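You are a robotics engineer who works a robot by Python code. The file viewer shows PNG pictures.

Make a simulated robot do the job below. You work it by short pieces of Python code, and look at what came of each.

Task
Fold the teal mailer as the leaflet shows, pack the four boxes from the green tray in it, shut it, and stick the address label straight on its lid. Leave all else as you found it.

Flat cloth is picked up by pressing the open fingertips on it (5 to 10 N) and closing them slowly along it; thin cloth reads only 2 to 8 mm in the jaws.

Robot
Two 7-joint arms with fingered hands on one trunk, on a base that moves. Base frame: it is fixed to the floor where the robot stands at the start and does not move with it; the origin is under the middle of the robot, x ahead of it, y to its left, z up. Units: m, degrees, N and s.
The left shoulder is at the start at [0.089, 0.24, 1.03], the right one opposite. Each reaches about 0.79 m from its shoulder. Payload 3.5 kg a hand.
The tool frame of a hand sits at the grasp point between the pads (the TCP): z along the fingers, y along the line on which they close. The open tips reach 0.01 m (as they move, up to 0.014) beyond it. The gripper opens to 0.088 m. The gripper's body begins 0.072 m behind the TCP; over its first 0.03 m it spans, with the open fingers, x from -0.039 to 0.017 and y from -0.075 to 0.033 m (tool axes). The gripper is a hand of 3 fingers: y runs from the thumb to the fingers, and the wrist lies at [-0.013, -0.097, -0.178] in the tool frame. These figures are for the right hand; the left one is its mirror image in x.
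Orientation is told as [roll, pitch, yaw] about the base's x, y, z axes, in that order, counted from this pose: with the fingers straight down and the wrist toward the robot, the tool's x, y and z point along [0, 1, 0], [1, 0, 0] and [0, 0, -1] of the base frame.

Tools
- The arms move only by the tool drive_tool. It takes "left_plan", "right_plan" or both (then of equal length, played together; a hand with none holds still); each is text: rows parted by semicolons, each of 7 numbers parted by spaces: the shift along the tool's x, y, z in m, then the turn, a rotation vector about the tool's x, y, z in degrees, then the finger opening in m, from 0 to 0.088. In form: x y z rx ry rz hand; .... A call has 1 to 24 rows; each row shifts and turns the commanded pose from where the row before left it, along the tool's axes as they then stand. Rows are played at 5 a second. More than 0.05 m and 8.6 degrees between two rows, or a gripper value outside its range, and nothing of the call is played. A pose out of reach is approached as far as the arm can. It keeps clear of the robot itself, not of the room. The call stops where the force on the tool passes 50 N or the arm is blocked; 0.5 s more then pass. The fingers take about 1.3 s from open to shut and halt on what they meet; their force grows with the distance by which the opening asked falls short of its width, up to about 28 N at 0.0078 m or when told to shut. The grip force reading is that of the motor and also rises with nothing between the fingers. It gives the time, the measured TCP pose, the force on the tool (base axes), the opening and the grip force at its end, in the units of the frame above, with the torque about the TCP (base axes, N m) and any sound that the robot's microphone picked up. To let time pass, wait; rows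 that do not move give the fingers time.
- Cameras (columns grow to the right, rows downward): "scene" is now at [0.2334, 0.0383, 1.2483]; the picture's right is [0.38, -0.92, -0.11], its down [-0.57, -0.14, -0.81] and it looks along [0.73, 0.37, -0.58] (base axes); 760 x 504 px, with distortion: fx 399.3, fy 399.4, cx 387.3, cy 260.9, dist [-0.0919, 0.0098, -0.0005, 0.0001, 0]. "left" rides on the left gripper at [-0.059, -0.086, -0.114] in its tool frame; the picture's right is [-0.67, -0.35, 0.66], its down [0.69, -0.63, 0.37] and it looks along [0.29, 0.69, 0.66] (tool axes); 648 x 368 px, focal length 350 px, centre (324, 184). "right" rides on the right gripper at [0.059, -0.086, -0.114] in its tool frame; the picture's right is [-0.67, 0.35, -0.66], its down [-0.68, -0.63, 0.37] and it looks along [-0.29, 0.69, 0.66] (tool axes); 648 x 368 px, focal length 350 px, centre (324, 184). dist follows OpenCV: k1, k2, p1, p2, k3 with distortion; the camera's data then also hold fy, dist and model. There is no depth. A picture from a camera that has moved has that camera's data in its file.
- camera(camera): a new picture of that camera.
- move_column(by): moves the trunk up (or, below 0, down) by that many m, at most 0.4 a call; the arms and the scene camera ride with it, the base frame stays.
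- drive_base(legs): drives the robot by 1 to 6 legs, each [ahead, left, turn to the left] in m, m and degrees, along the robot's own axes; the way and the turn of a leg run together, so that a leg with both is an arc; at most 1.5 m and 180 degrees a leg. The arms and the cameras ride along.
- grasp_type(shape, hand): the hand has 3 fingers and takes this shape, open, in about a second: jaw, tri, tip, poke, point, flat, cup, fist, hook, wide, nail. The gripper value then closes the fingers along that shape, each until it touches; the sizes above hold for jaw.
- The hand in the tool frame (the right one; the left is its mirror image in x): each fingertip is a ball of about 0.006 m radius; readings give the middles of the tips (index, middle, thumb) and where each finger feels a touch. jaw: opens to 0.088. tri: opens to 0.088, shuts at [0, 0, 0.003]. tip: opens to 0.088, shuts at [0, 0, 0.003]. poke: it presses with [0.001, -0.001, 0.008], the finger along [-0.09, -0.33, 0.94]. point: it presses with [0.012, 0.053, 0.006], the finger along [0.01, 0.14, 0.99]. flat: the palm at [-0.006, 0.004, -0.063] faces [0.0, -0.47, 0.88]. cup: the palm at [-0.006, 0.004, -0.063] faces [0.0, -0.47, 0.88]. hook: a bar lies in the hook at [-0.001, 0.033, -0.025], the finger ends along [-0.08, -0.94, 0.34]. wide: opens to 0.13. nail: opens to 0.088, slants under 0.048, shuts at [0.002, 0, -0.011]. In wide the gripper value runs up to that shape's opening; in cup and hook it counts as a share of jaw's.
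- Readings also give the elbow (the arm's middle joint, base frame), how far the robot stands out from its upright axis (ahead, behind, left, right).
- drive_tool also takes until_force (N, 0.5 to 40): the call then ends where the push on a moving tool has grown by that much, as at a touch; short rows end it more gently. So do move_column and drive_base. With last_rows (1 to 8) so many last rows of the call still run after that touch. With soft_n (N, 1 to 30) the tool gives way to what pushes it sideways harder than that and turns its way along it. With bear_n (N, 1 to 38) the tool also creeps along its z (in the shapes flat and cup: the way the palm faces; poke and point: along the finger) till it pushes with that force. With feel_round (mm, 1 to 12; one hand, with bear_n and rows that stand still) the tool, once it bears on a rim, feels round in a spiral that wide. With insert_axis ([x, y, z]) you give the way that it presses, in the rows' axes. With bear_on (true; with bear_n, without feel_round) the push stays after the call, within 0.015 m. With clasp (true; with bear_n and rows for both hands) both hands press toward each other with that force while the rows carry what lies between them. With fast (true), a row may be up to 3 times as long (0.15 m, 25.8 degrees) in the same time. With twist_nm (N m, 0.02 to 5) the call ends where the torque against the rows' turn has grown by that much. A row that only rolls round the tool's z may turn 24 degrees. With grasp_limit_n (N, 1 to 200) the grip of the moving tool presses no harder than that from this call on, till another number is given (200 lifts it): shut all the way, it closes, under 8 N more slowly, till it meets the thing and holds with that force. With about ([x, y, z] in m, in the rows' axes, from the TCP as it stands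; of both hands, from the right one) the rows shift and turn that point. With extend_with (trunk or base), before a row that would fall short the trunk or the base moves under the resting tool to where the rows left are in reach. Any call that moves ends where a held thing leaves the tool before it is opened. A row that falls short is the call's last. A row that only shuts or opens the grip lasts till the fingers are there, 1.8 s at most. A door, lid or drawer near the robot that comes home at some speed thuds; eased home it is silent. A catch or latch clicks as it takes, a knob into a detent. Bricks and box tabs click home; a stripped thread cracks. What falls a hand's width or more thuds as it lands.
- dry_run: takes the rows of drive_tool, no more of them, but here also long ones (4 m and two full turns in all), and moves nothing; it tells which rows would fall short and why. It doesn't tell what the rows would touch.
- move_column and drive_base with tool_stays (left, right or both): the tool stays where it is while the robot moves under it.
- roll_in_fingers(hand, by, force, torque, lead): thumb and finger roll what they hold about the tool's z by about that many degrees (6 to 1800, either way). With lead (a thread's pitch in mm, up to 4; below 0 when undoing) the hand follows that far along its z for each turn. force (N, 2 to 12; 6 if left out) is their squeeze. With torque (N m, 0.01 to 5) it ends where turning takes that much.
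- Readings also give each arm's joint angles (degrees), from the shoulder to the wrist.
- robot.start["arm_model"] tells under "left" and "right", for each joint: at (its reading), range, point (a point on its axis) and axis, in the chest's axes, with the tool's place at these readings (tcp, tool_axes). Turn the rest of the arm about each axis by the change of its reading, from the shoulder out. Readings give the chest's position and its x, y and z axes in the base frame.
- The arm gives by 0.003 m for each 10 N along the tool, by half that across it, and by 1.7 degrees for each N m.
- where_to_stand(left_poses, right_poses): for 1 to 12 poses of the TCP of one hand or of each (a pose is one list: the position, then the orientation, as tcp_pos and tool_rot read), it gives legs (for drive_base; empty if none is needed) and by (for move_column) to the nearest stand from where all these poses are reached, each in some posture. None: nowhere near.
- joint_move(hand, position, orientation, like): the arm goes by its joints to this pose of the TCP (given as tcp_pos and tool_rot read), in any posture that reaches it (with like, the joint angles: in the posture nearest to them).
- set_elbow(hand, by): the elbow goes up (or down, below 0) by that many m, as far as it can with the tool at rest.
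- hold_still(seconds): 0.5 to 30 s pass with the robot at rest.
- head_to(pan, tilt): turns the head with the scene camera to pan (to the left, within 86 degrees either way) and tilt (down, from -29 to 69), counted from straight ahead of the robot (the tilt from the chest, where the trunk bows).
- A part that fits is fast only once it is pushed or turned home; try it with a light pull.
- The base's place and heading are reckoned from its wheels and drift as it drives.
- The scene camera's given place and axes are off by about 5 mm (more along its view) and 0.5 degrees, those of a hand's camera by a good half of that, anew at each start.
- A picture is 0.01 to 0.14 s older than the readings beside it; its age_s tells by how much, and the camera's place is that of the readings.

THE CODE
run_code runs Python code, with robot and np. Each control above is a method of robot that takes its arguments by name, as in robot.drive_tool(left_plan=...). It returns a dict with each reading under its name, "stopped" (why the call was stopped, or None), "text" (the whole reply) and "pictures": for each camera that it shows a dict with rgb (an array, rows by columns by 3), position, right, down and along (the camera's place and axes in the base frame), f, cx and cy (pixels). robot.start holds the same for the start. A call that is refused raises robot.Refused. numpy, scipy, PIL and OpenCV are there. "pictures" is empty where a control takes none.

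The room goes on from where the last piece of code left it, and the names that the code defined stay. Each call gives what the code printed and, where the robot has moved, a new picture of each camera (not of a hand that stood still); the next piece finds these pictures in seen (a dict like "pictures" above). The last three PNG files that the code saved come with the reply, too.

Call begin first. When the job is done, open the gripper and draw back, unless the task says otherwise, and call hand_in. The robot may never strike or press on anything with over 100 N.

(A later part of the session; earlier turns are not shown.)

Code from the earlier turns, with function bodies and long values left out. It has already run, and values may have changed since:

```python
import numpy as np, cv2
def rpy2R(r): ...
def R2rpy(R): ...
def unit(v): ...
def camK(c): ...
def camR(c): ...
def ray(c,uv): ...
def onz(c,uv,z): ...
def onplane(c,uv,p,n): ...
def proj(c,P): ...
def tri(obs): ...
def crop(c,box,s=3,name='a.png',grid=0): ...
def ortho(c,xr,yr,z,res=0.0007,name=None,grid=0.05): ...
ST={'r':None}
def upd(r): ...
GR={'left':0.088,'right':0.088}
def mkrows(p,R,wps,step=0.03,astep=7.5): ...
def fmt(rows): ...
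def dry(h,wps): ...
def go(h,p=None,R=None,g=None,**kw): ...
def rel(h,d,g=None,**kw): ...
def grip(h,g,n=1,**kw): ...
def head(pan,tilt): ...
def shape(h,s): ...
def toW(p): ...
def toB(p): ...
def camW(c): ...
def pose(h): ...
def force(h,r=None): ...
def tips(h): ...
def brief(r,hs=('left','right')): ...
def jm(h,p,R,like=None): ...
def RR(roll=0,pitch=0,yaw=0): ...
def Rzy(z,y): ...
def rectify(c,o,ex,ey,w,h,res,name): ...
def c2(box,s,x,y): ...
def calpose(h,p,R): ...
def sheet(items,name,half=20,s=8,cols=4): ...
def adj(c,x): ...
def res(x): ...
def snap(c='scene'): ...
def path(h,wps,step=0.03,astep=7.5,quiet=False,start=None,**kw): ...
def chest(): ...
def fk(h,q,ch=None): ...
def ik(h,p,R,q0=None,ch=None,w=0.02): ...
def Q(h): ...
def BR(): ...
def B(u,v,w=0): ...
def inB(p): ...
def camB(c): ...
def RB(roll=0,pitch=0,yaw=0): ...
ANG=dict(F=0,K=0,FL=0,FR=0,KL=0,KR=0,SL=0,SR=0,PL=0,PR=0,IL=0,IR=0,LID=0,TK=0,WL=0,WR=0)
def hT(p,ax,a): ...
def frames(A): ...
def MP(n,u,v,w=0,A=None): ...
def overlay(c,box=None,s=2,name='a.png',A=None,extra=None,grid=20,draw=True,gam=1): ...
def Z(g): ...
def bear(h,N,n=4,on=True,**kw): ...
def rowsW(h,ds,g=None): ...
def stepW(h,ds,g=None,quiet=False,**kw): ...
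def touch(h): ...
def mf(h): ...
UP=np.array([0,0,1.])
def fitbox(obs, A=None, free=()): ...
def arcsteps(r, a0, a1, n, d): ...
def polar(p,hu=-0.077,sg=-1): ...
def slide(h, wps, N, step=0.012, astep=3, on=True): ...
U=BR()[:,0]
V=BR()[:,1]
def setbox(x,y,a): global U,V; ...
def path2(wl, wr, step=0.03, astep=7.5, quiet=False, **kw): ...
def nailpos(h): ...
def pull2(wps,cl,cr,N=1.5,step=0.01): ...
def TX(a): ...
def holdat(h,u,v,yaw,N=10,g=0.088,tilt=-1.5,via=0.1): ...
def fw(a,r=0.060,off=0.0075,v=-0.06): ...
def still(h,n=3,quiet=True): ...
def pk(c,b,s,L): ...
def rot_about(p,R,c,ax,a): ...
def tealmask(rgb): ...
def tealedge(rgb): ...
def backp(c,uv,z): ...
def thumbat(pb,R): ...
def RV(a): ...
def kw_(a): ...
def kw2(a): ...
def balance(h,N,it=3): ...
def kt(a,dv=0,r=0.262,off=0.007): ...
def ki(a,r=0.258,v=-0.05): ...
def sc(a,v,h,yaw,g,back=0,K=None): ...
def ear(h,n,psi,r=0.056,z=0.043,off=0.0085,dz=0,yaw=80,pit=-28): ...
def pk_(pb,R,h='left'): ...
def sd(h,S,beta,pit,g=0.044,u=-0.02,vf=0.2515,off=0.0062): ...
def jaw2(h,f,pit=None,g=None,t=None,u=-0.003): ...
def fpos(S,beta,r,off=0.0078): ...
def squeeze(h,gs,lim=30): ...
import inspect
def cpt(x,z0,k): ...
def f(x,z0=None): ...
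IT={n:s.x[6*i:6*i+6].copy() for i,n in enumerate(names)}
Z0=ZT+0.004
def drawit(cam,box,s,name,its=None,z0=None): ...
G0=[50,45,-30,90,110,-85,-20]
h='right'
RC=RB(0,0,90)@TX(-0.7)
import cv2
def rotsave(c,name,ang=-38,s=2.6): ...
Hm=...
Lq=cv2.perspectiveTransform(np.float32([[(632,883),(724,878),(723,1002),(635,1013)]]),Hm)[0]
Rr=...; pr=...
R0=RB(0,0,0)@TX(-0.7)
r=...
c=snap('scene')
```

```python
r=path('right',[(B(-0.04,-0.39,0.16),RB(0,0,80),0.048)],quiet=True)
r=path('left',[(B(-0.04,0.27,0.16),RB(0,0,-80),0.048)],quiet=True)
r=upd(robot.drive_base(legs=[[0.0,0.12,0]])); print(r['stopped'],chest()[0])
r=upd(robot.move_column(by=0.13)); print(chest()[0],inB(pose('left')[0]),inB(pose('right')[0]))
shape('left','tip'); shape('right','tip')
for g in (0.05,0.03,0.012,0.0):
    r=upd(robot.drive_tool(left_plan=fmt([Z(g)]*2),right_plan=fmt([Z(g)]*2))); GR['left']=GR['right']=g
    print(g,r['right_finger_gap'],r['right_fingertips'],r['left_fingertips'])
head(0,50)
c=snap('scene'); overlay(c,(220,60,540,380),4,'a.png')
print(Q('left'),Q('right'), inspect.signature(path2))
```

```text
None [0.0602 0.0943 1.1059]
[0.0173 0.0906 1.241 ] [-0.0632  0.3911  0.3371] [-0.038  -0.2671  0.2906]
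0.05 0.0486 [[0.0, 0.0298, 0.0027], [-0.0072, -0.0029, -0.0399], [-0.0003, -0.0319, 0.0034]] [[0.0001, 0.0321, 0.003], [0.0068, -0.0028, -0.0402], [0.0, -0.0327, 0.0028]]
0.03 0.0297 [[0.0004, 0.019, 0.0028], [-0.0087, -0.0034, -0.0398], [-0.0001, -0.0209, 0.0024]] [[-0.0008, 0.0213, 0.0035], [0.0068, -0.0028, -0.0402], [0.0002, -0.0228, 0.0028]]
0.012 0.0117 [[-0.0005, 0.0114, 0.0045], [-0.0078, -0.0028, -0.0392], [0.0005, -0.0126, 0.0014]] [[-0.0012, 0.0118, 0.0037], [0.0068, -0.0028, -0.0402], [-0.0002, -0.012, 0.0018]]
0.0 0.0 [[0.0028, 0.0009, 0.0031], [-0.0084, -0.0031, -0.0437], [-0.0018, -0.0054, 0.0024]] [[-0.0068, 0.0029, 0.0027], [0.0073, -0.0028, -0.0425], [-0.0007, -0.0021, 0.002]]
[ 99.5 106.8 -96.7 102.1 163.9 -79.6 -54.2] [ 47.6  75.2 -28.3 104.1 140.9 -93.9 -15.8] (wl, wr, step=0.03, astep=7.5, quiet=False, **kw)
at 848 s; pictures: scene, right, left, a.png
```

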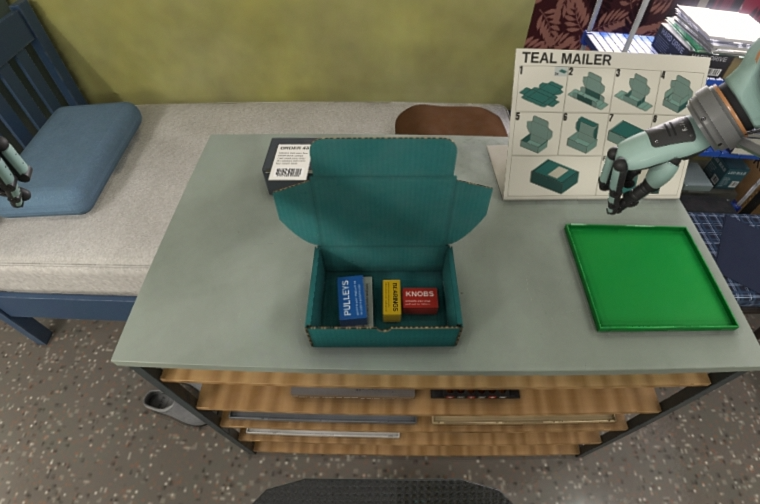

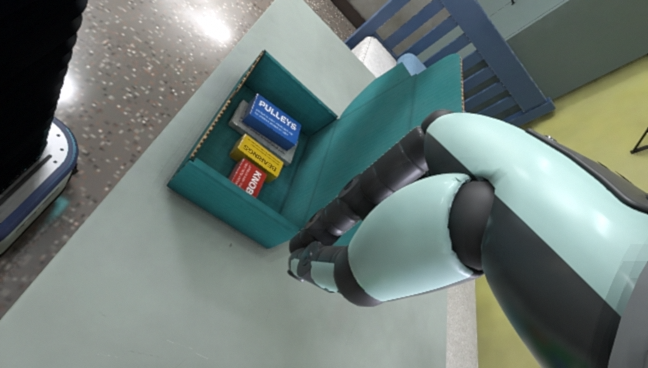

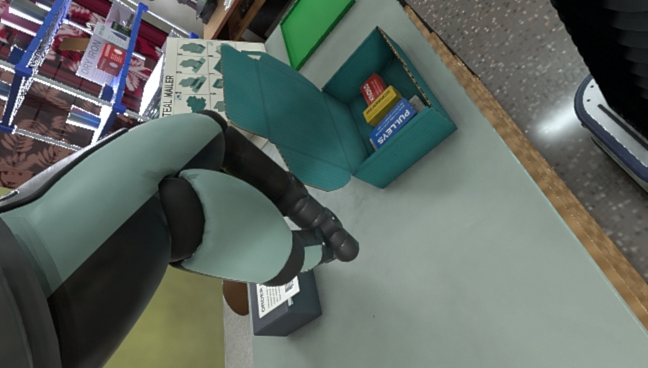

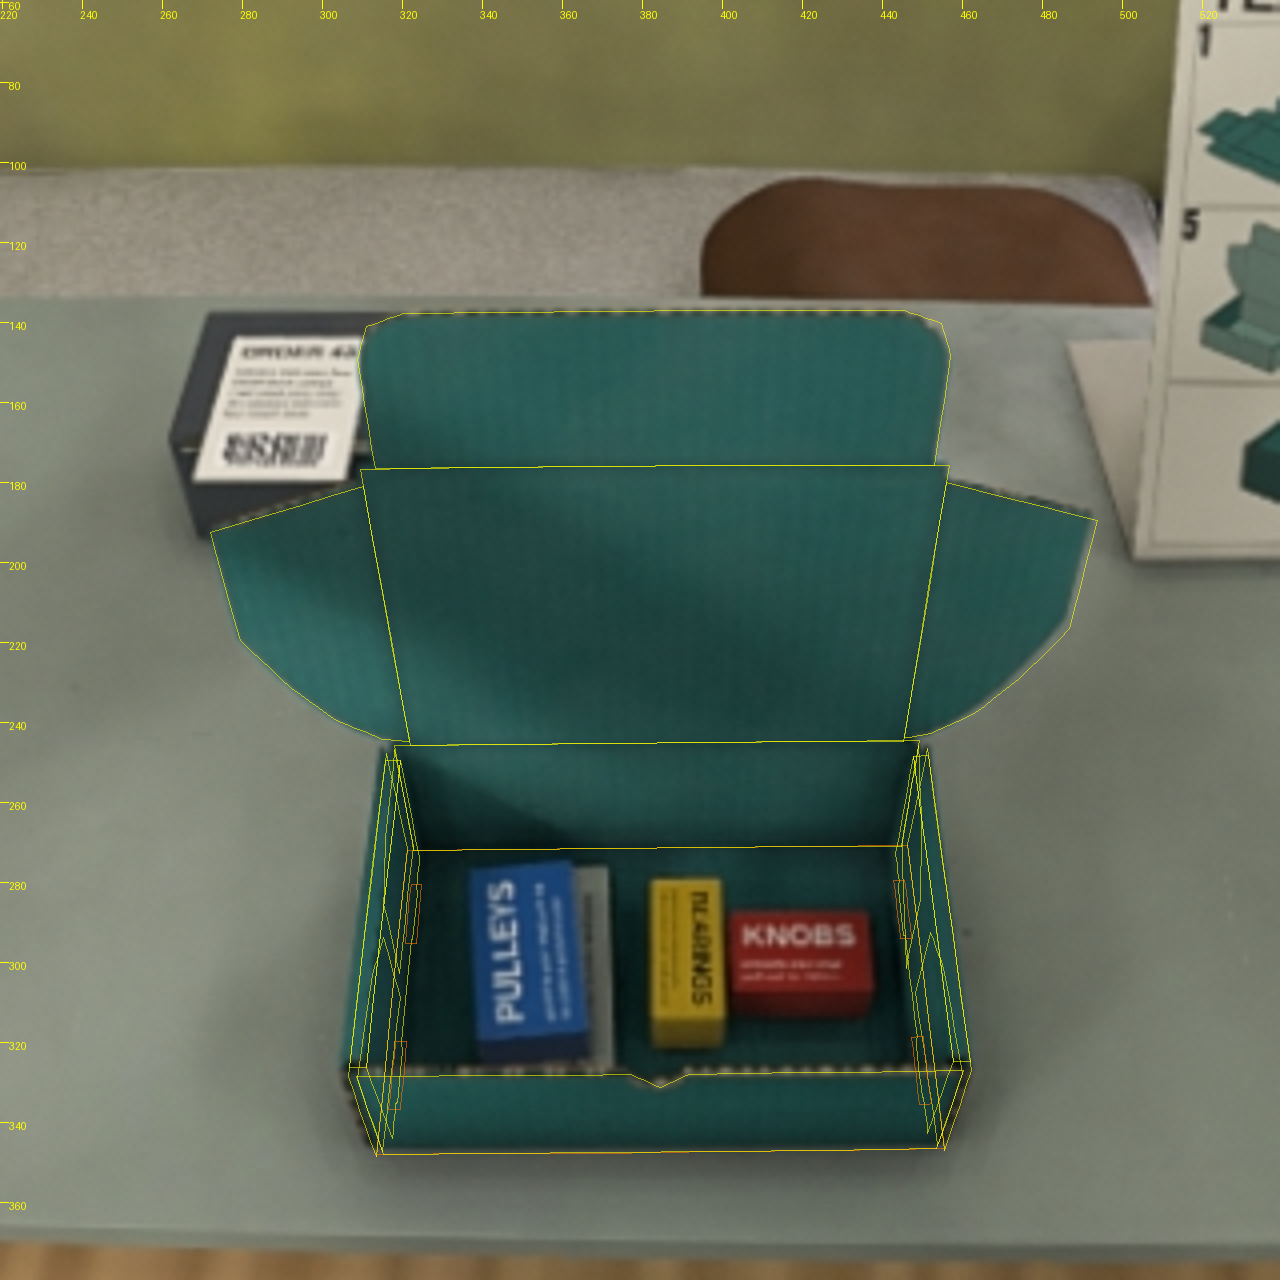

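```python
SC0=c
cl=snap('left'); cr=snap('right')
overlay(cl,(170,0,490,220),4,'a.png'); overlay(cr,(150,20,490,270),4,'b.png')
def wg(h,phi,rt,ri,s=0.113,ot=0.0072,oi=0.0072,g=None,lift=0,A=None):
    n='WL' if h=='left' else 'WR'; sg=1 if h=='left' else -1
    AA={**(A or {}),n:phi}
    T=MP(n,0.149+s+lift,sg*(0.1075+rt),-ot,AA); I=MP(n,0.149+s+lift,sg*(0.1075+ri),oi,AA)
    z=MP('LID',0.149,0,0,AA)-MP('LID',0.299,0,0,AA); z/=np.linalg.norm(z)
    y=I-T; D=np.linalg.norm(y); y/=D; x=np.cross(y,z); R=np.column_stack([x,y,z])
    return ((T+I)/2-z*0.003+y*0.0005,R,max(0,D-0.0122) if g is None else g)
for hh in ('right','left'):
    for a in [(0,0.055,0.015,0.113,0.011,0.011,None,0.04),(0,0.055,0.015,0.113,0.011,0.011),(0,0.053,0.015),(20,0.053,0.022),(40,0.053,0.028),(60,0.053,0.033),(90,0.053,0.038),(125,0.053,0.042)]:
        p,R,g=wg(hh,*a); yv=R[:,1]
        print(hh,a[:3],inB(p).round(3),round(np.degrees(np.arctan2(yv[1],yv[0])),1),round(g,4),ik(hh,p,R,[50,45,-30,90,110,-85,-20]))
```

```text
right (0, 0.055, 0.015) [ 0.09  -0.142  0.229] 119.8 0.0335 (array([  78.,   24.,  -32.,   31.,  141., -137.,  -44.]), 0.0, 0.0, array([ 0.37, -0.17,  1.21]))
right (0, 0.055, 0.015) [ 0.088 -0.142  0.189] 119.8 0.0335 (array([  75.,   22.,  -31.,   29.,  134., -133.,  -51.]), 0.0, 0.0, array([ 0.37, -0.17,  1.19]))
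right (0, 0.053, 0.015) [ 0.088 -0.141  0.189] 111.7 0.0284 (array([  70.,   26.,  -33.,   40.,  133., -124.,  -44.]), 0.0, 0.0, array([ 0.36, -0.2 ,  1.17]))
right (20, 0.053, 0.022) [ 0.076 -0.142  0.189] 95.9 0.022 (array([  63.,   34.,  -36.,   61.,  127., -108.,  -31.]), 0.0, 0.0, array([ 0.34, -0.25,  1.15]))
right (40, 0.053, 0.028) [ 0.062 -0.138  0.19 ] 81.0 0.0167 (array([ 57.,  40., -37.,  76., 118., -95., -16.]), 0.0, 0.0, array([ 0.32, -0.28,  1.14]))
right (60, 0.053, 0.033) [ 0.051 -0.129  0.191] 66.8 0.0124 (array([ 54.,  43., -38.,  88., 106., -87.,   1.]), 0.0, 0.0, array([ 0.31, -0.3 ,  1.13]))
right (90, 0.053, 0.038) [ 0.043 -0.107  0.191] 44.9 0.0086 (array([ 51.,  41., -37.,  99.,  87., -88.,  34.]), 0.0, 0.0, array([ 0.3 , -0.29,  1.11]))
right (125, 0.053, 0.042) [ 0.05  -0.08   0.191] 18.6 0.0059 (array([  51.,   30.,  -36.,  101.,   70., -106.,   70.]), 0.0, 0.0, array([ 0.31, -0.24,  1.09]))
left (0, 0.055, 0.015) [0.09  0.142 0.229] -117.8 0.0335 (array([  76.,   26.,  -34.,   37.,  142., -135.,  -42.]), 0.0, 0.0, array([0.37, 0.37, 1.2 ]))
left (0, 0.055, 0.015) [0.088 0.142 0.189] -117.8 0.0335 (array([  72.,   24.,  -33.,   35.,  136., -131.,  -48.]), 0.0, 0.0, array([0.36, 0.37, 1.18]))
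left (0, 0.053, 0.015) [0.088 0.141 0.189] -109.7 0.0284 (array([  69.,   28.,  -34.,   44.,  133., -122.,  -42.]), 0.0, 0.0, array([0.36, 0.39, 1.17]))
left (20, 0.053, 0.022) [0.076 0.142 0.189] -93.9 0.022 (array([  62.,   36.,  -36.,   64.,  127., -106.,  -29.]), 0.0, 0.0, array([0.33, 0.44, 1.15]))
left (40, 0.053, 0.028) [0.062 0.138 0.19 ] -79.0 0.0167 (array([ 57.,  41., -37.,  79., 117., -94., -14.]), 0.0, 0.0, array([0.31, 0.47, 1.14]))
left (60, 0.053, 0.033) [0.051 0.129 0.191] -64.8 0.0124 (array([ 54.,  43., -37.,  90., 105., -86.,   4.]), 0.0, 0.0, array([0.3 , 0.49, 1.13]))
left (90, 0.053, 0.038) [0.043 0.107 0.191] -42.9 0.0086 (array([ 51.,  41., -37., 100.,  86., -89.,  36.]), 0.0, 0.0, array([0.29, 0.48, 1.11]))
left (125, 0.053, 0.042) [0.05  0.08  0.191] -16.6 0.0059 (array([  51.,   30.,  -36.,  102.,   70., -108.,   72.]), 0.0, 0.0, array([0.3 , 0.43, 1.08]))
at 848 s; pictures: a.png, b.png
```

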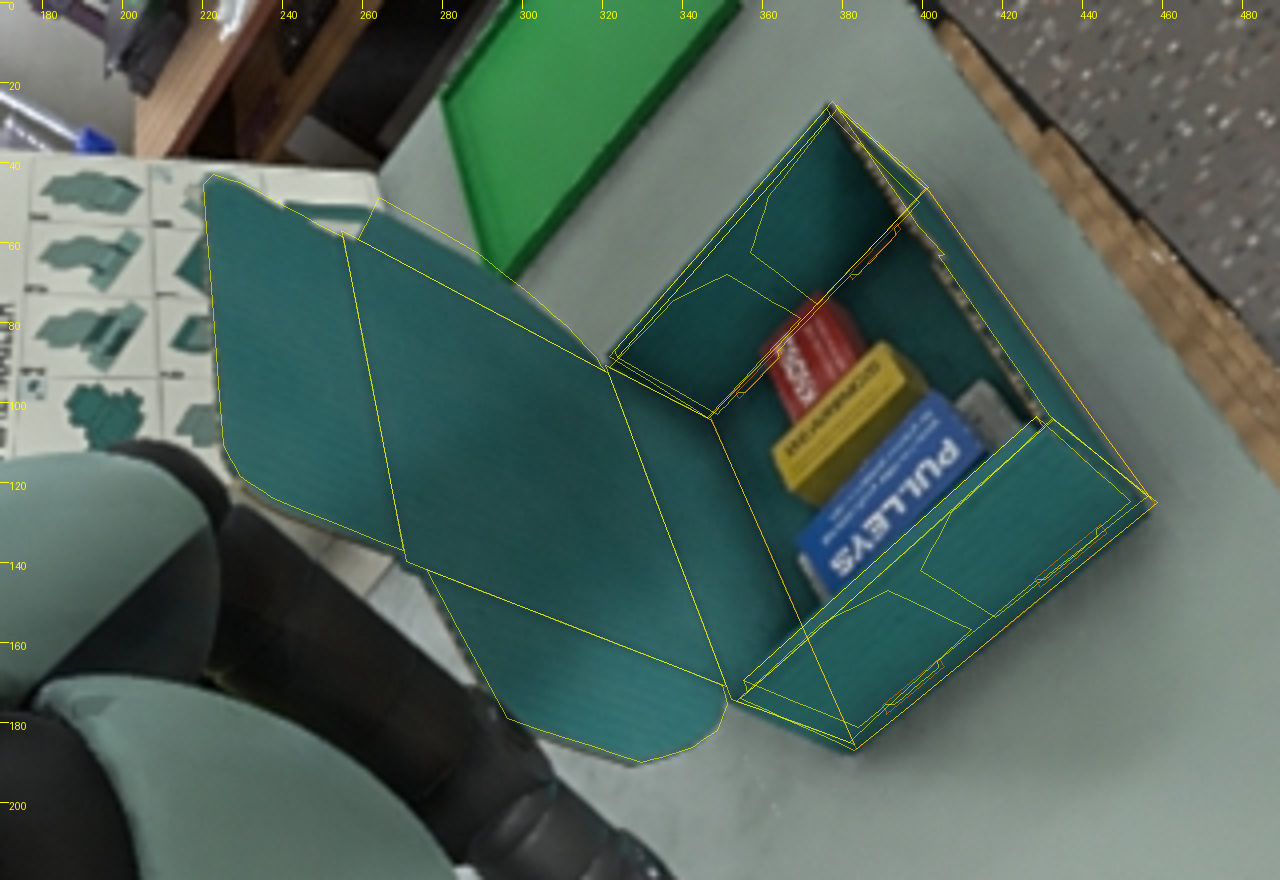

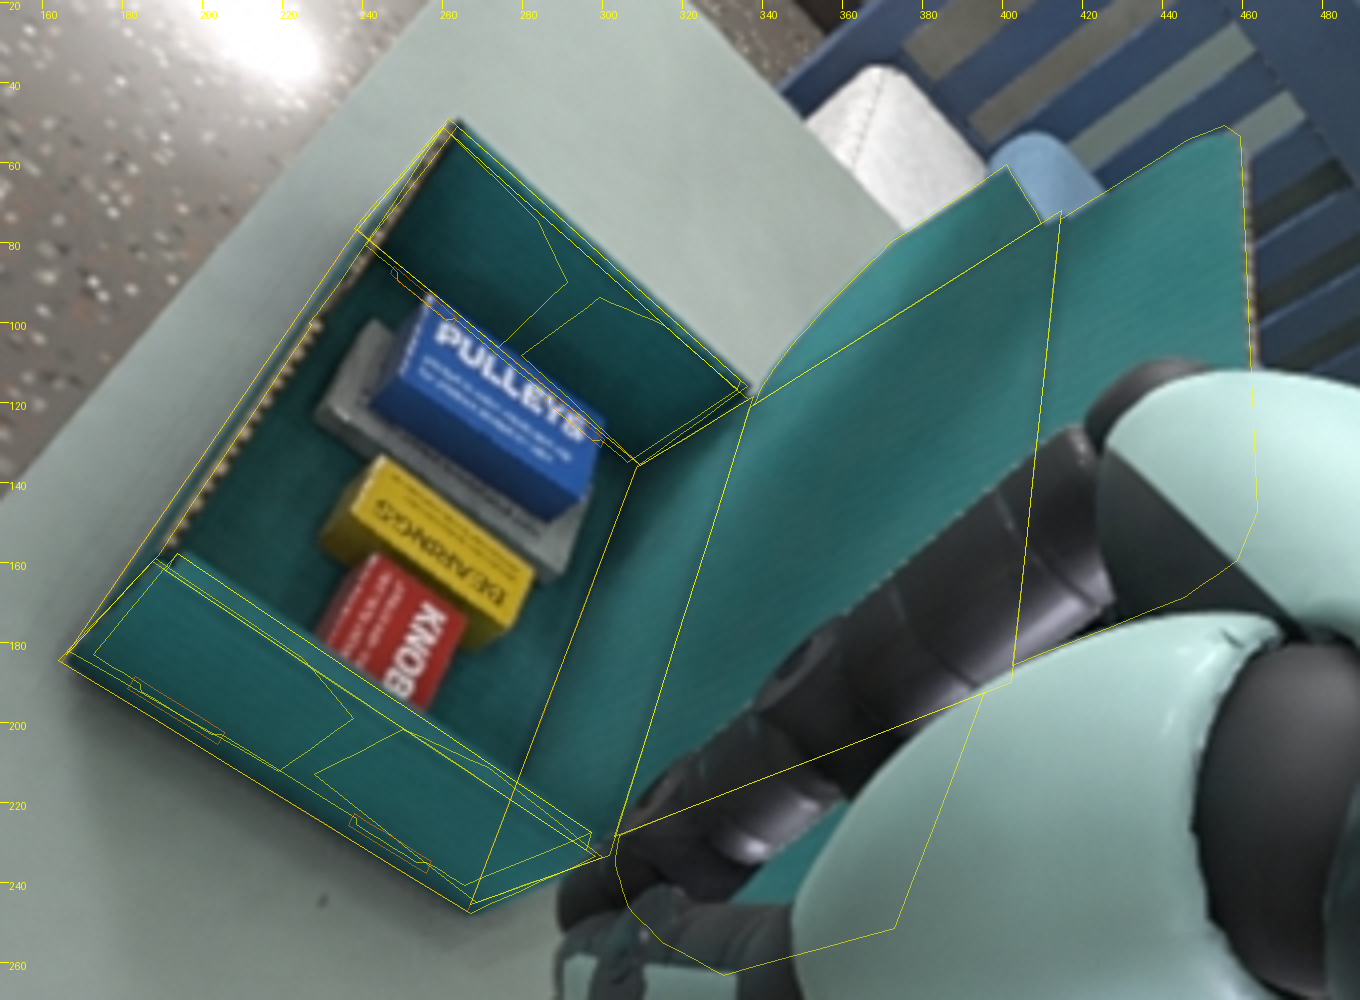

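```python
setbox(0.4938,0.0928,1.0); ANG['WR']=-5
r=upd(robot.drive_base(legs=[[0.02,0.0,0]])); print(r['stopped'],chest()[0])
for hh,sg in (('left',1),('right',-1)):
    p=B(0.03,sg*0.23,0.27); R=RB(0,0,-sg*95)
    q=ik(hh,p,R,G0); print(q)
    r=jm(hh,p,R,like=list(map(float,q[0])))
PH0={'left':0,'right':-5}
pre={hh:[wg(hh,PH0[hh],0.058,0.016,0.113,0.0105,0.0105,None,0.045)] for hh in PH0}
for hh in pre: print(dry(hh,pre[hh]+[wg(hh,PH0[hh],0.058,0.016,0.113,0.0105,0.0105)]))
```

```text
None [0.0403 0.092  1.2414]
(array([  55.,   59.,  -32.,   90.,  141., -106.,  -22.]), 0.0, 0.0, array([0.29, 0.55, 1.18]))
t=851.6 stop=None
 L p=[0.5203 0.3233 1.0911] rot=[ -0.2   0.1 -94. ] F=[-0.2 -0.6  0.5] T=[-0.02  0.01  0.01] gap=0.0 gf=10.1
  q [56.0, 60.2, -33.2, 90.3, 141.9, -106.5, -22.1] elbow [0.291  0.5457 1.1892]
(array([  57.,   58.,  -33.,   86.,  143., -110.,  -24.]), 0.0, 0.0, array([ 0.31, -0.35,  1.19]))
t=852.6 stop=None
 R p=[ 0.5262 -0.1359  1.0919] rot=[ 0.  -0.3 96.1] F=[-0.4  0.1 -0.1] T=[-0.03  0.01  0.02] gap=0.0 gf=12.1
  q [56.3, 58.2, -32.2, 88.1, 142.5, -109.2, -22.8] elbow [ 0.3005 -0.3549  1.1864]
every row is in reach
left fingertips at the last pose, as now bent (base frame): [[0.54, 0.32, 1.01], [0.553, 0.318, 1.057], [0.547, 0.311, 1.01]]
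every row is in reach
right fingertips at the last pose, as now bent (base frame): [[0.659, 0.048, 1.003], [0.669, 0.055, 1.054], [0.667, 0.047, 1.004]]
at 853 s; pictures: scene, right, left
```

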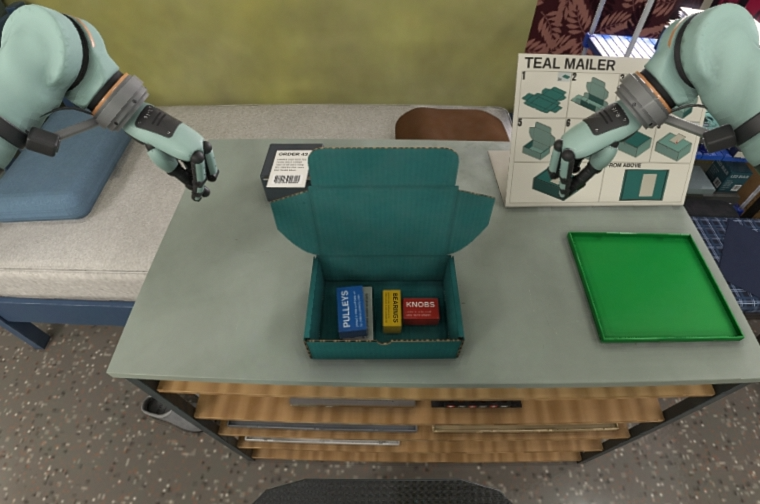

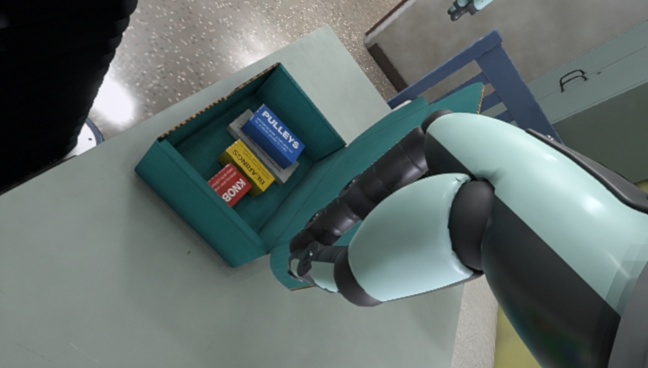

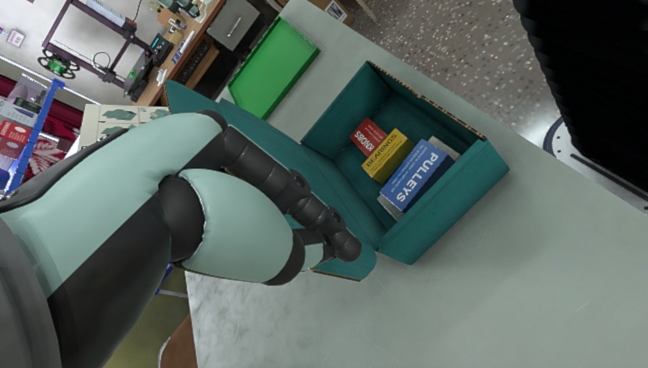

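```python
def via(hh):
    p,R,g=pre[hh][0]; sg=1 if hh=='left' else -1
    return [(p+V*sg*0.035-U*0.012+UP*0.005,R,g),(p,R,g)]
r=path2(via('left'),via('right'),step=0.015,astep=6)
r=upd(robot.drive_tool(left_plan=fmt([Z(GR['left'])]*3),right_plan=fmt([Z(GR['right'])]*3),grasp_limit_n=18))
print(inB(tips('left')),inB(tips('right')),Q('left'),Q('right'))
cl=snap('left'); cr=snap('right')
overlay(cl,(130,60,530,368),3,'a.png'); overlay(cr,(130,60,530,368),3,'b.png')
```

```text
t=855.0 stop=None
 L p=[0.5806 0.2389 1.0525] rot=[  -2.8   -1.2 -116.5] F=[-0.3 -0.7 -0.5] T=[ 0.   -0.02  0.  ] gap=0.0353 gf=0.0
 R p=[ 0.5941 -0.0521  1.0498] rot=[  3.   -0.9 121.5] F=[0.2 0.2 0.8] T=[-0.    0.02  0.  ] gap=0.0351 gf=0.0
  left joints allow a turn about the tool's z of: [20.0, -210.0]
  right joints allow a turn about the tool's z of: [220.0, -20.0]
[[0.0785 0.123  0.2295]
 [0.0997 0.1444 0.2716]
 [0.0995 0.1659 0.2293]] [[ 0.0851 -0.1272  0.227 ]
 [ 0.108  -0.1453  0.2688]
 [ 0.1094 -0.1669  0.2271]] [  72.    35.7  -43.6   55.3  148.1 -124.7  -38.3] [  75.5   31.1  -43.5   44.6  149.6 -131.6  -42.5]
at 856 s; pictures: scene, right, left, a.png, b.png
```

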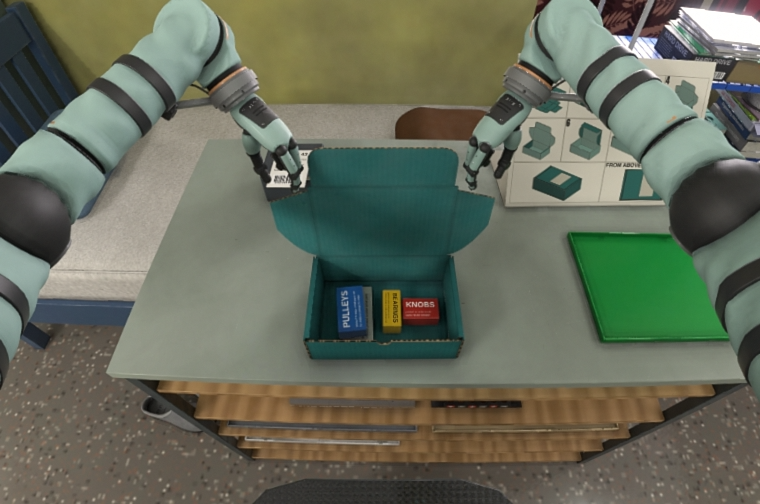

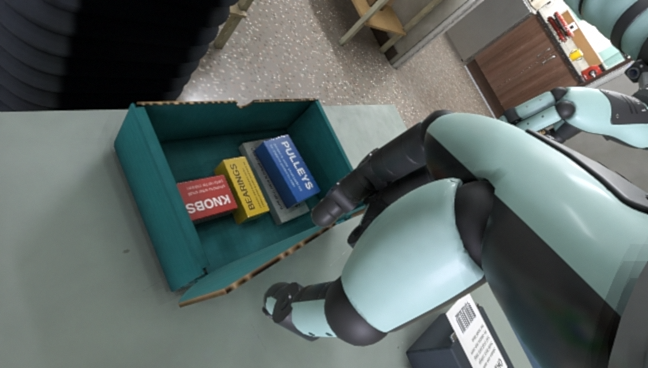

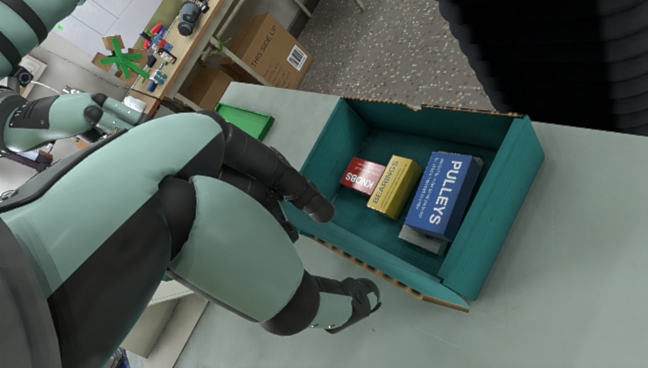

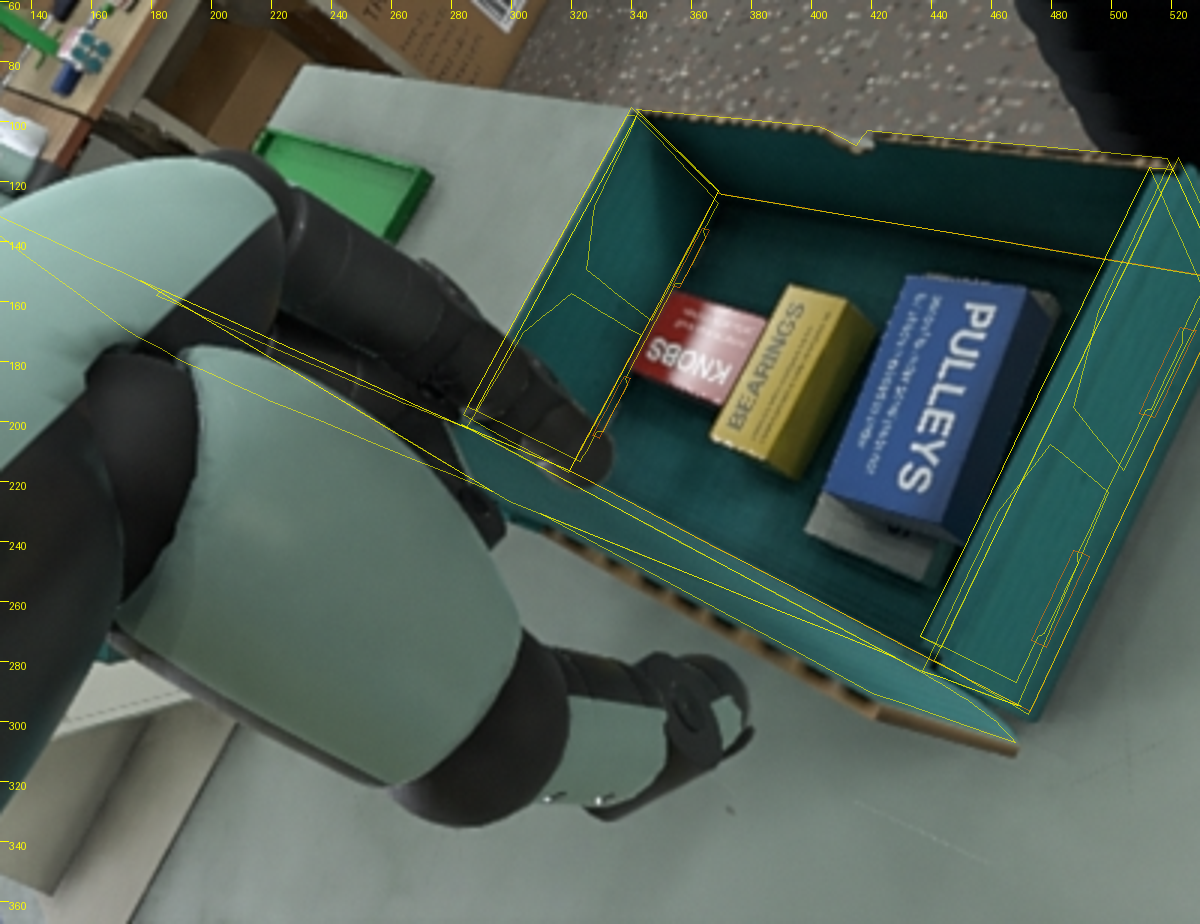

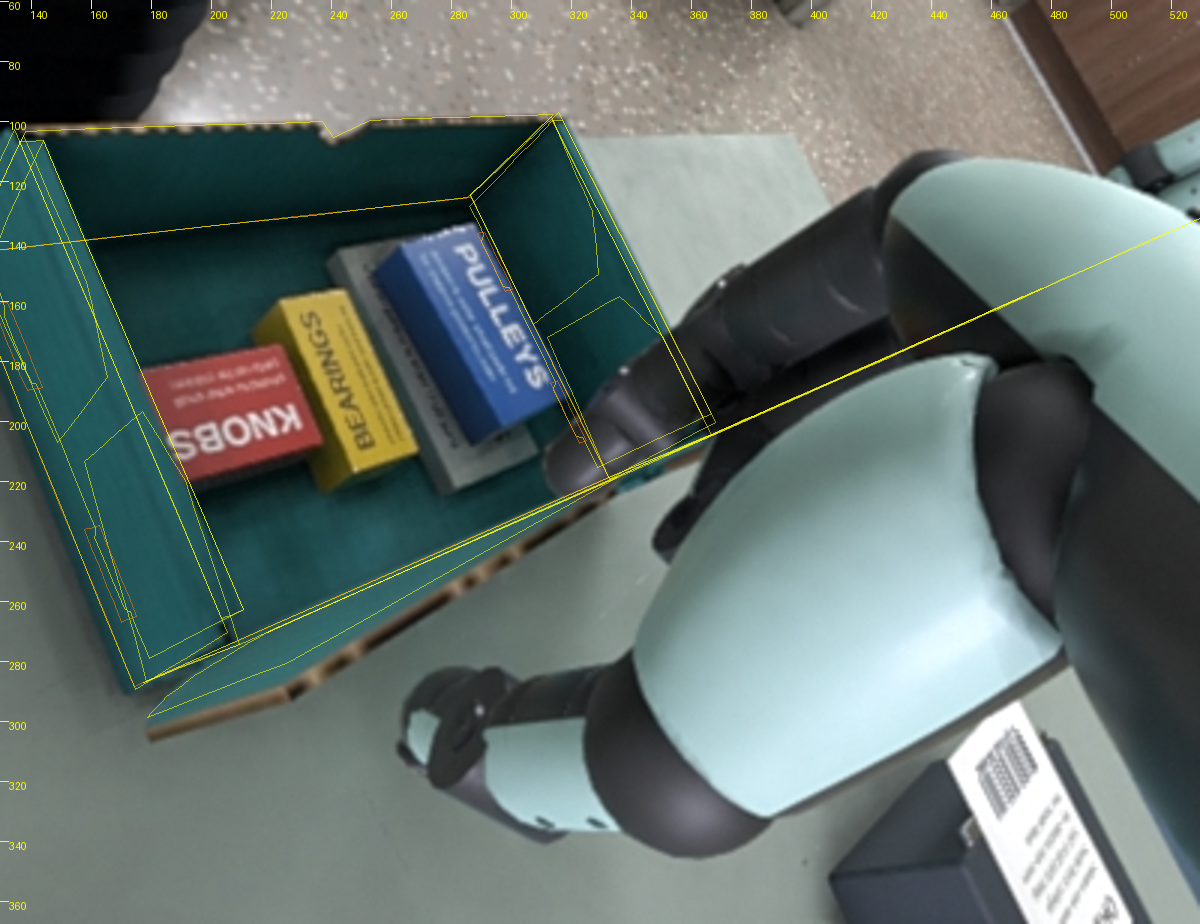

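```python
ANG['LID']=0.3
def both(f,**kw):
    return path2(f('left'),f('right'),**kw)
def rep():
    r=upd(robot.drive_tool(left_plan=fmt([Z(GR['left'])]*4),right_plan=fmt([Z(GR['right'])]*4)))
    for hh in ('left','right'):
        print(hh,'F',mf(hh),'gap',r[hh+'_finger_gap'],round(GR[hh],4),'gf',r[hh+'_finger_force'],'tips',inB(tips(hh))[[0,2]].round(4).tolist(),'touch',[None if t is None else t.round(4).tolist() for t in touch(hh)])
    return r
r=both(lambda hh:[wg(hh,PH0[hh],0.058,0.016,0.113,0.0105,0.0105)],step=0.008,until_force=3)
if not r['stopped']:
    r=both(lambda hh:[wg(hh,PH0[hh]+3,0.052,0.016,0.113,0.008,0.008),wg(hh,20,0.051,0.021),wg(hh,40,0.051,0.026)],step=0.005,astep=4,until_force=8,quiet=True); print(r['stopped'])
r=rep()
c=snap('scene'); overlay(c,(220,100,540,380),4,'a.png',A={'WL':40,'WR':40})
```

```text
t=858.2 stop=stopped in row 6 (right hand): the force on the tool changed by as much as was asked; the commanded pose now lies on the row's line, as far along as the tool got
 L p=[0.5827 0.2389 1.0156] rot=[  -3.4   -0.9 -116.4] F=[-0.1 -0.2 -0.5] T=[-0.01  0.   -0.03] gap=0.0353 gf=0.0
 R p=[ 0.5925 -0.0511  1.0142] rot=[  3.4  -1.2 121.5] F=[0.2 0.2 2.2] T=[ 0.05  0.04 -0.01] gap=0.0351 gf=0.2
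  left_touch: [None, [0.0076, 0.0288, -0.0243], None]
  right_touch: [None, [-0.0106, 0.028, -0.0194], None]
  left joints allow a turn about the tool's z of: [30.0, -210.0]
  right joints allow a turn about the tool's z of: [180.0, -10.0]
  stopped in row 6 (right hand): the force on the tool changed by as much as was asked; the commanded pose now lies on the row's line, as far along as the tool got
left F [-0.02  0.06  0.39] gap 0.0353 0.0348 gf 0.0 tips [[0.08, 0.1229, 0.1928], [0.101, 0.1657, 0.1929]] touch [None, [0.0876, 0.115, 0.219], None]
right F [ 0.35 -0.55  1.85] gap 0.0362 0.0348 gf 0.1 tips [[0.0814, -0.1258, 0.191], [0.1058, -0.1654, 0.1909]] touch [None, [0.0893, -0.115, 0.2128], None]
at 859 s; pictures: scene, right, left, a.png
```

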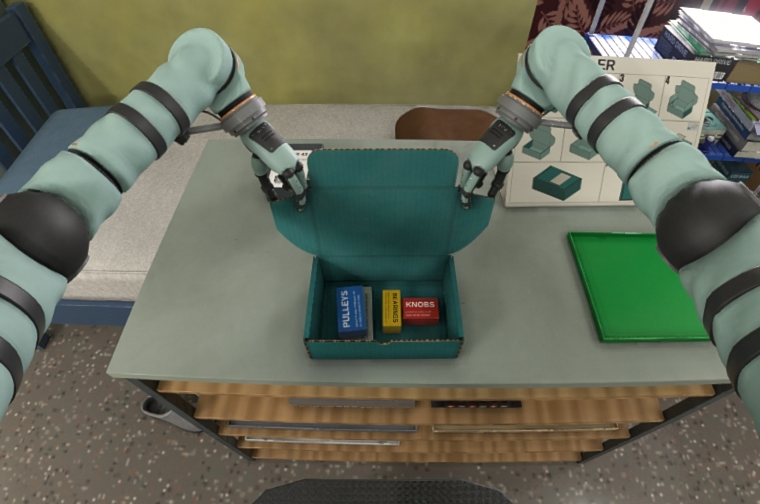

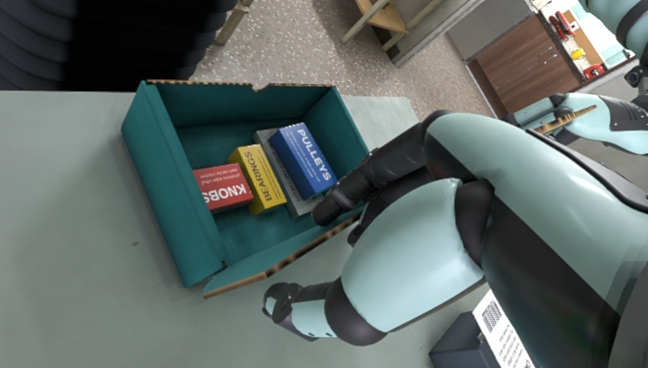

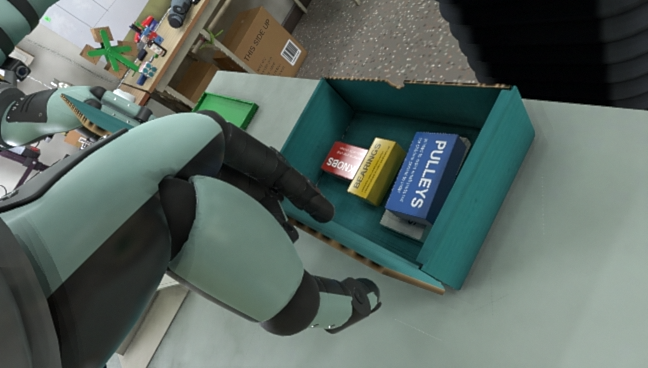

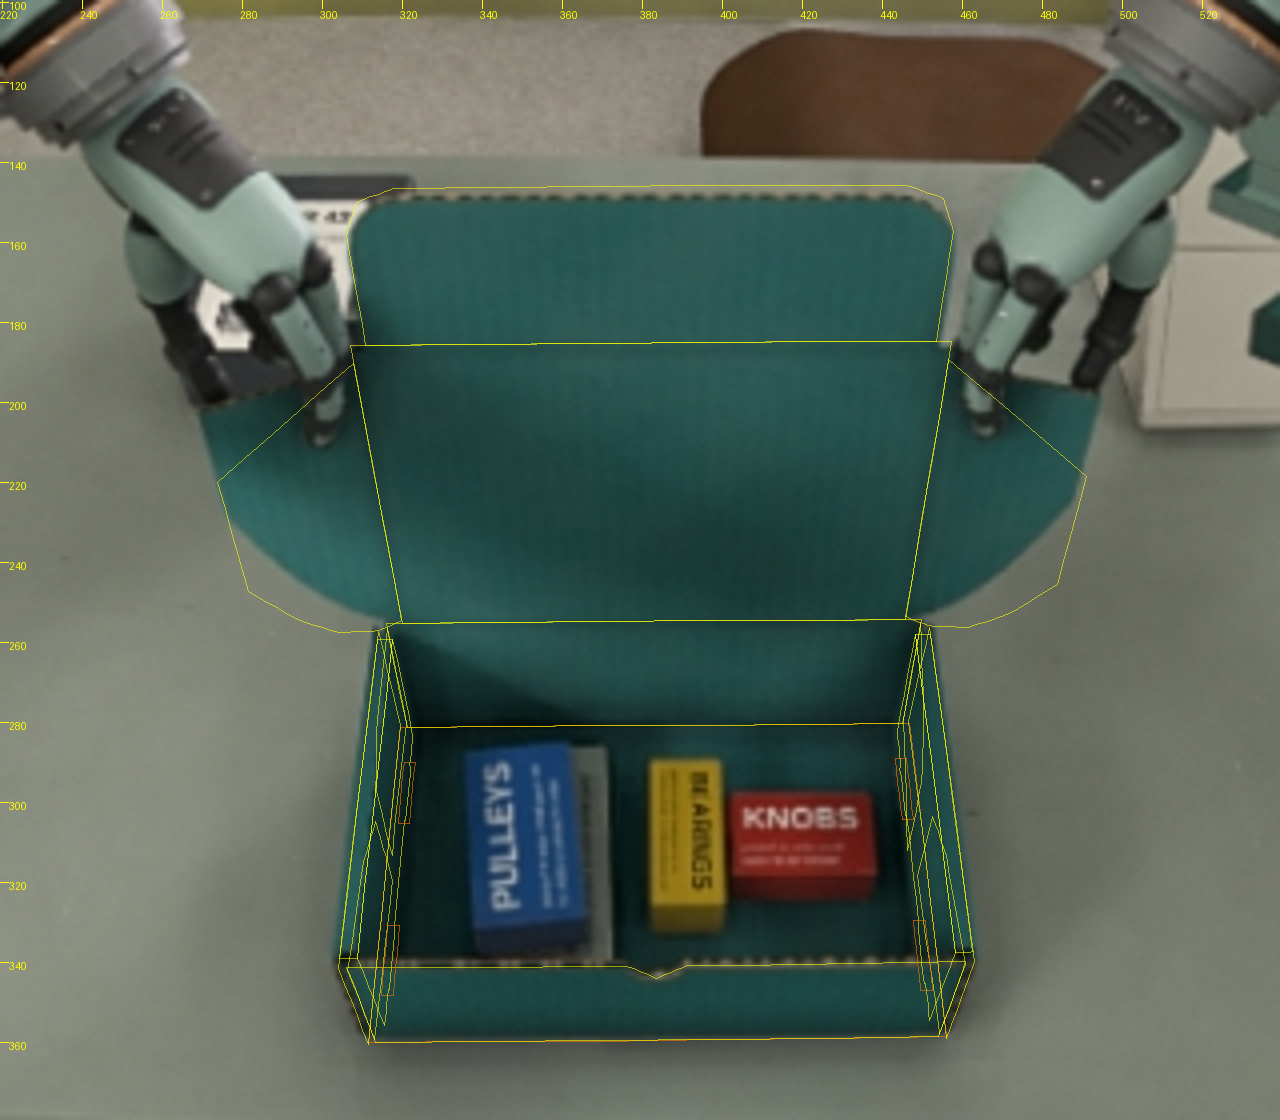

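```python
def wg(h,phi,rt,ri,s=0.118,ot=0.0072,oi=0.0072,g=None,lift=0,A=None,k=0.3):
    n='WL' if h=='left' else 'WR'; sg=1 if h=='left' else -1
    AA={**(A or {}),n:phi}
    T=MP(n,0.149+s+lift-k*(rt-ri),sg*(0.1075+rt),-ot,AA); I=MP(n,0.149+s+lift,sg*(0.1075+ri),oi,AA)
    z=MP('LID',0.149,0,0,AA)-MP('LID',0.299,0,0,AA)
    y=I-T; D=np.linalg.norm(y); y/=D; z=z-y*(y@z); z/=np.linalg.norm(z); x=np.cross(y,z); R=np.column_stack([x,y,z])
    return ((T+I)/2-z*0.003+y*0.0005,R,max(0,D-0.0122) if g is None else g)
r=both(lambda hh:[wg(hh,PH0[hh],0.056,0.016,0.121,0.010,0.010),wg(hh,PH0[hh]+3,0.052,0.016,0.119,0.008,0.008)],step=0.005,astep=4,until_force=5,quiet=True); print(r['stopped'])
r=rep()
if not r['stopped']:
    r=both(lambda hh:[wg(hh,20,0.051,0.021),wg(hh,40,0.051,0.026)],step=0.005,astep=4,until_force=8,quiet=True); print(r['stopped'])
    r=rep()
c=snap('scene'); overlay(c,(220,100,540,380),4,'a.png',A={'WL':40,'WR':40})
```

```text
None
Traceback (most recent call last):
  File "code124", line 9, in <module>
    r=rep()
  File "code123", line 7, in rep
    print(hh,'F',mf(hh),'gap',r[hh+'_finger_gap'],round(GR[hh],4),'gf',r[hh+'_finger_force'],'tips',inB(tips(hh))[[0,2]].round(4).tolist(),'touch',[None if t is None else t.round(4).tolist() for t in touch(hh)])
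                                                                                                                                                                                                        ~~~~~^^^^
TypeError: 'NoneType' object is not iterable
at 862 s; pictures: scene, right, left
```

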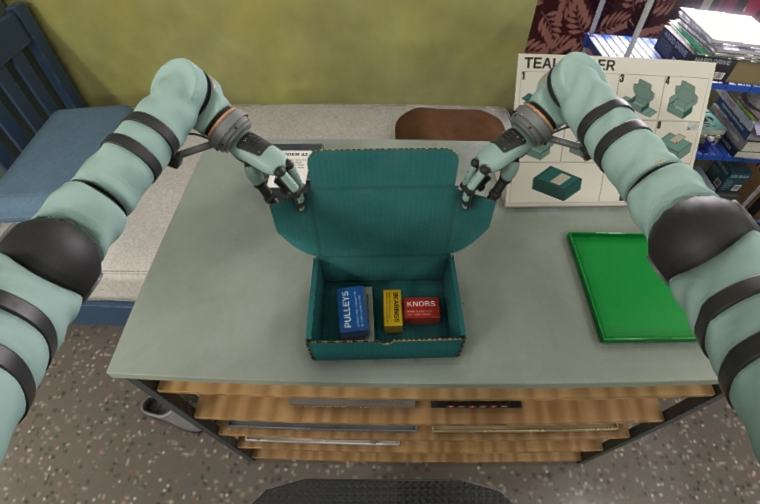

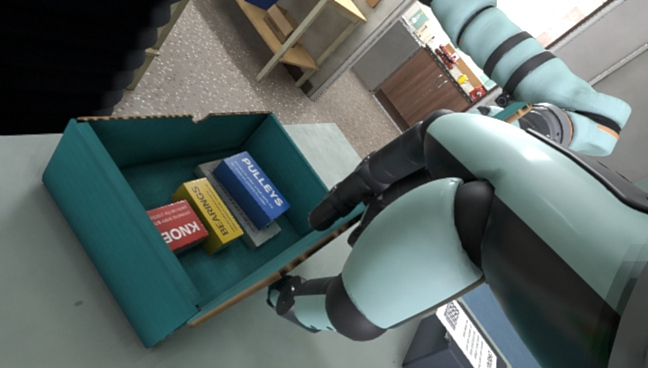

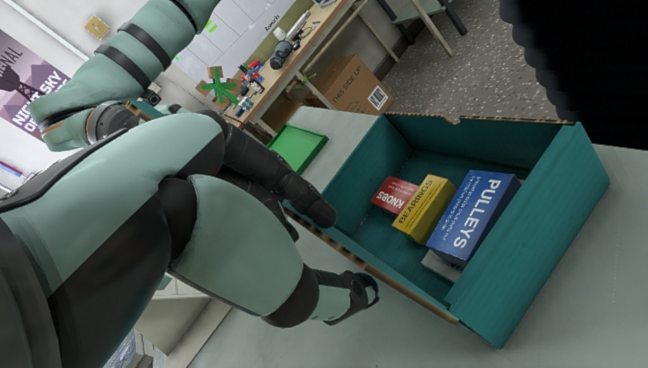

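```python
def rep(n=4):
    r=upd(robot.drive_tool(left_plan=fmt([Z(GR['left'])]*n),right_plan=fmt([Z(GR['right'])]*n))) if n else ST['r']
    for hh in ('left','right'):
        print(hh,'F',mf(hh) if hh+'_mean force' in r else None,'gap',r[hh+'_finger_gap'],round(GR[hh],4),'gf',r[hh+'_finger_force'],'tips',inB(tips(hh))[[0,2]].round(4).tolist(),'touch',[None if t is None else t.round(4).tolist() for t in (touch(hh) or [])])
    return r
rep(0)
c=snap('scene'); overlay(c,(220,100,540,380),4,'a.png')
```

```text
left F [ 0.47 -0.23 -0.18] gap 0.0277 0.0286 gf 0.0 tips [[0.0794, 0.1229, 0.1913], [0.0935, 0.1587, 0.1803]] touch []
right F [-0.1  -0.17  0.18] gap 0.029 0.0286 gf 0.1 tips [[0.082, -0.1224, 0.19], [0.099, -0.1578, 0.1808]] touch []
at 862 s; pictures: a.png
```

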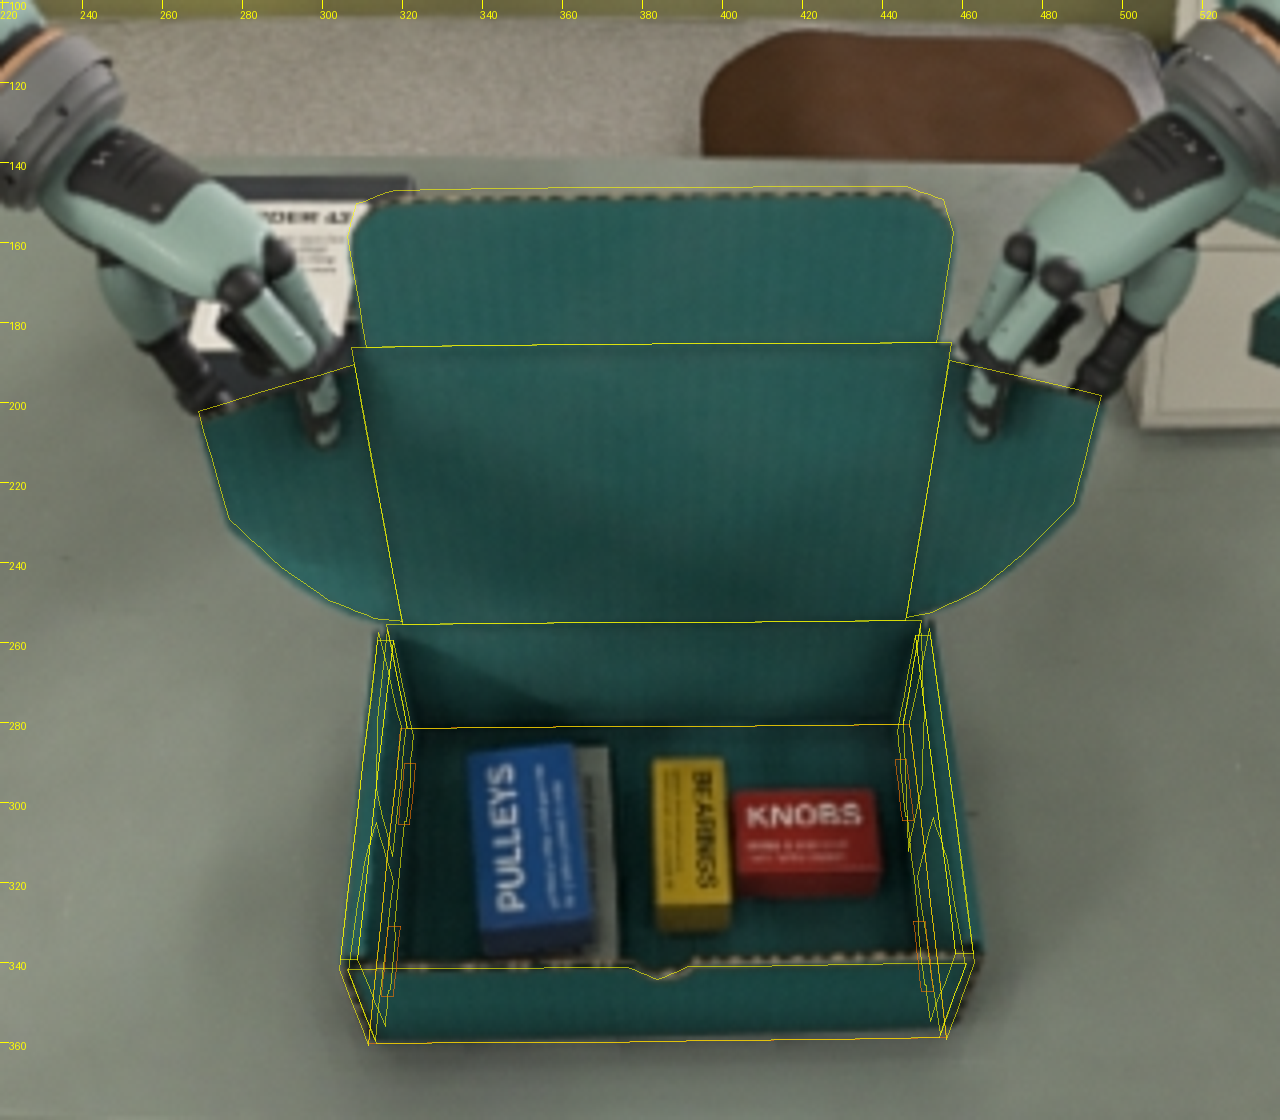

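```python
setbox(0.4955,0.0915,1.6); ANG['LID']=1.5
r=both(lambda hh:[wg(hh,20,0.051,0.021),wg(hh,40,0.051,0.026)],step=0.005,astep=4,until_force=8,quiet=True); print(r['stopped'])
r=rep()
c=snap('scene'); overlay(c,(220,100,540,380),4,'a.png',A={'WL':40,'WR':40})
```

```text
None
left F [-0.21  0.49  0.3 ] gap 0.0147 0.0176 gf 0.5 tips [[0.0635, 0.1262, 0.1923], [0.0647, 0.1506, 0.1859]] touch [[0.067, 0.1261, 0.1905], None, [0.0593, 0.1498, 0.1872]]
right F [ 0.43 -0.47 -0.41] gap 0.017 0.0176 gf 0.9 tips [[0.0621, -0.1237, 0.1925], [0.0618, -0.1517, 0.1866]] touch [[0.0667, -0.1257, 0.1913], None, [0.0566, -0.1488, 0.186]]
at 865 s; pictures: scene, right, left, a.png
```

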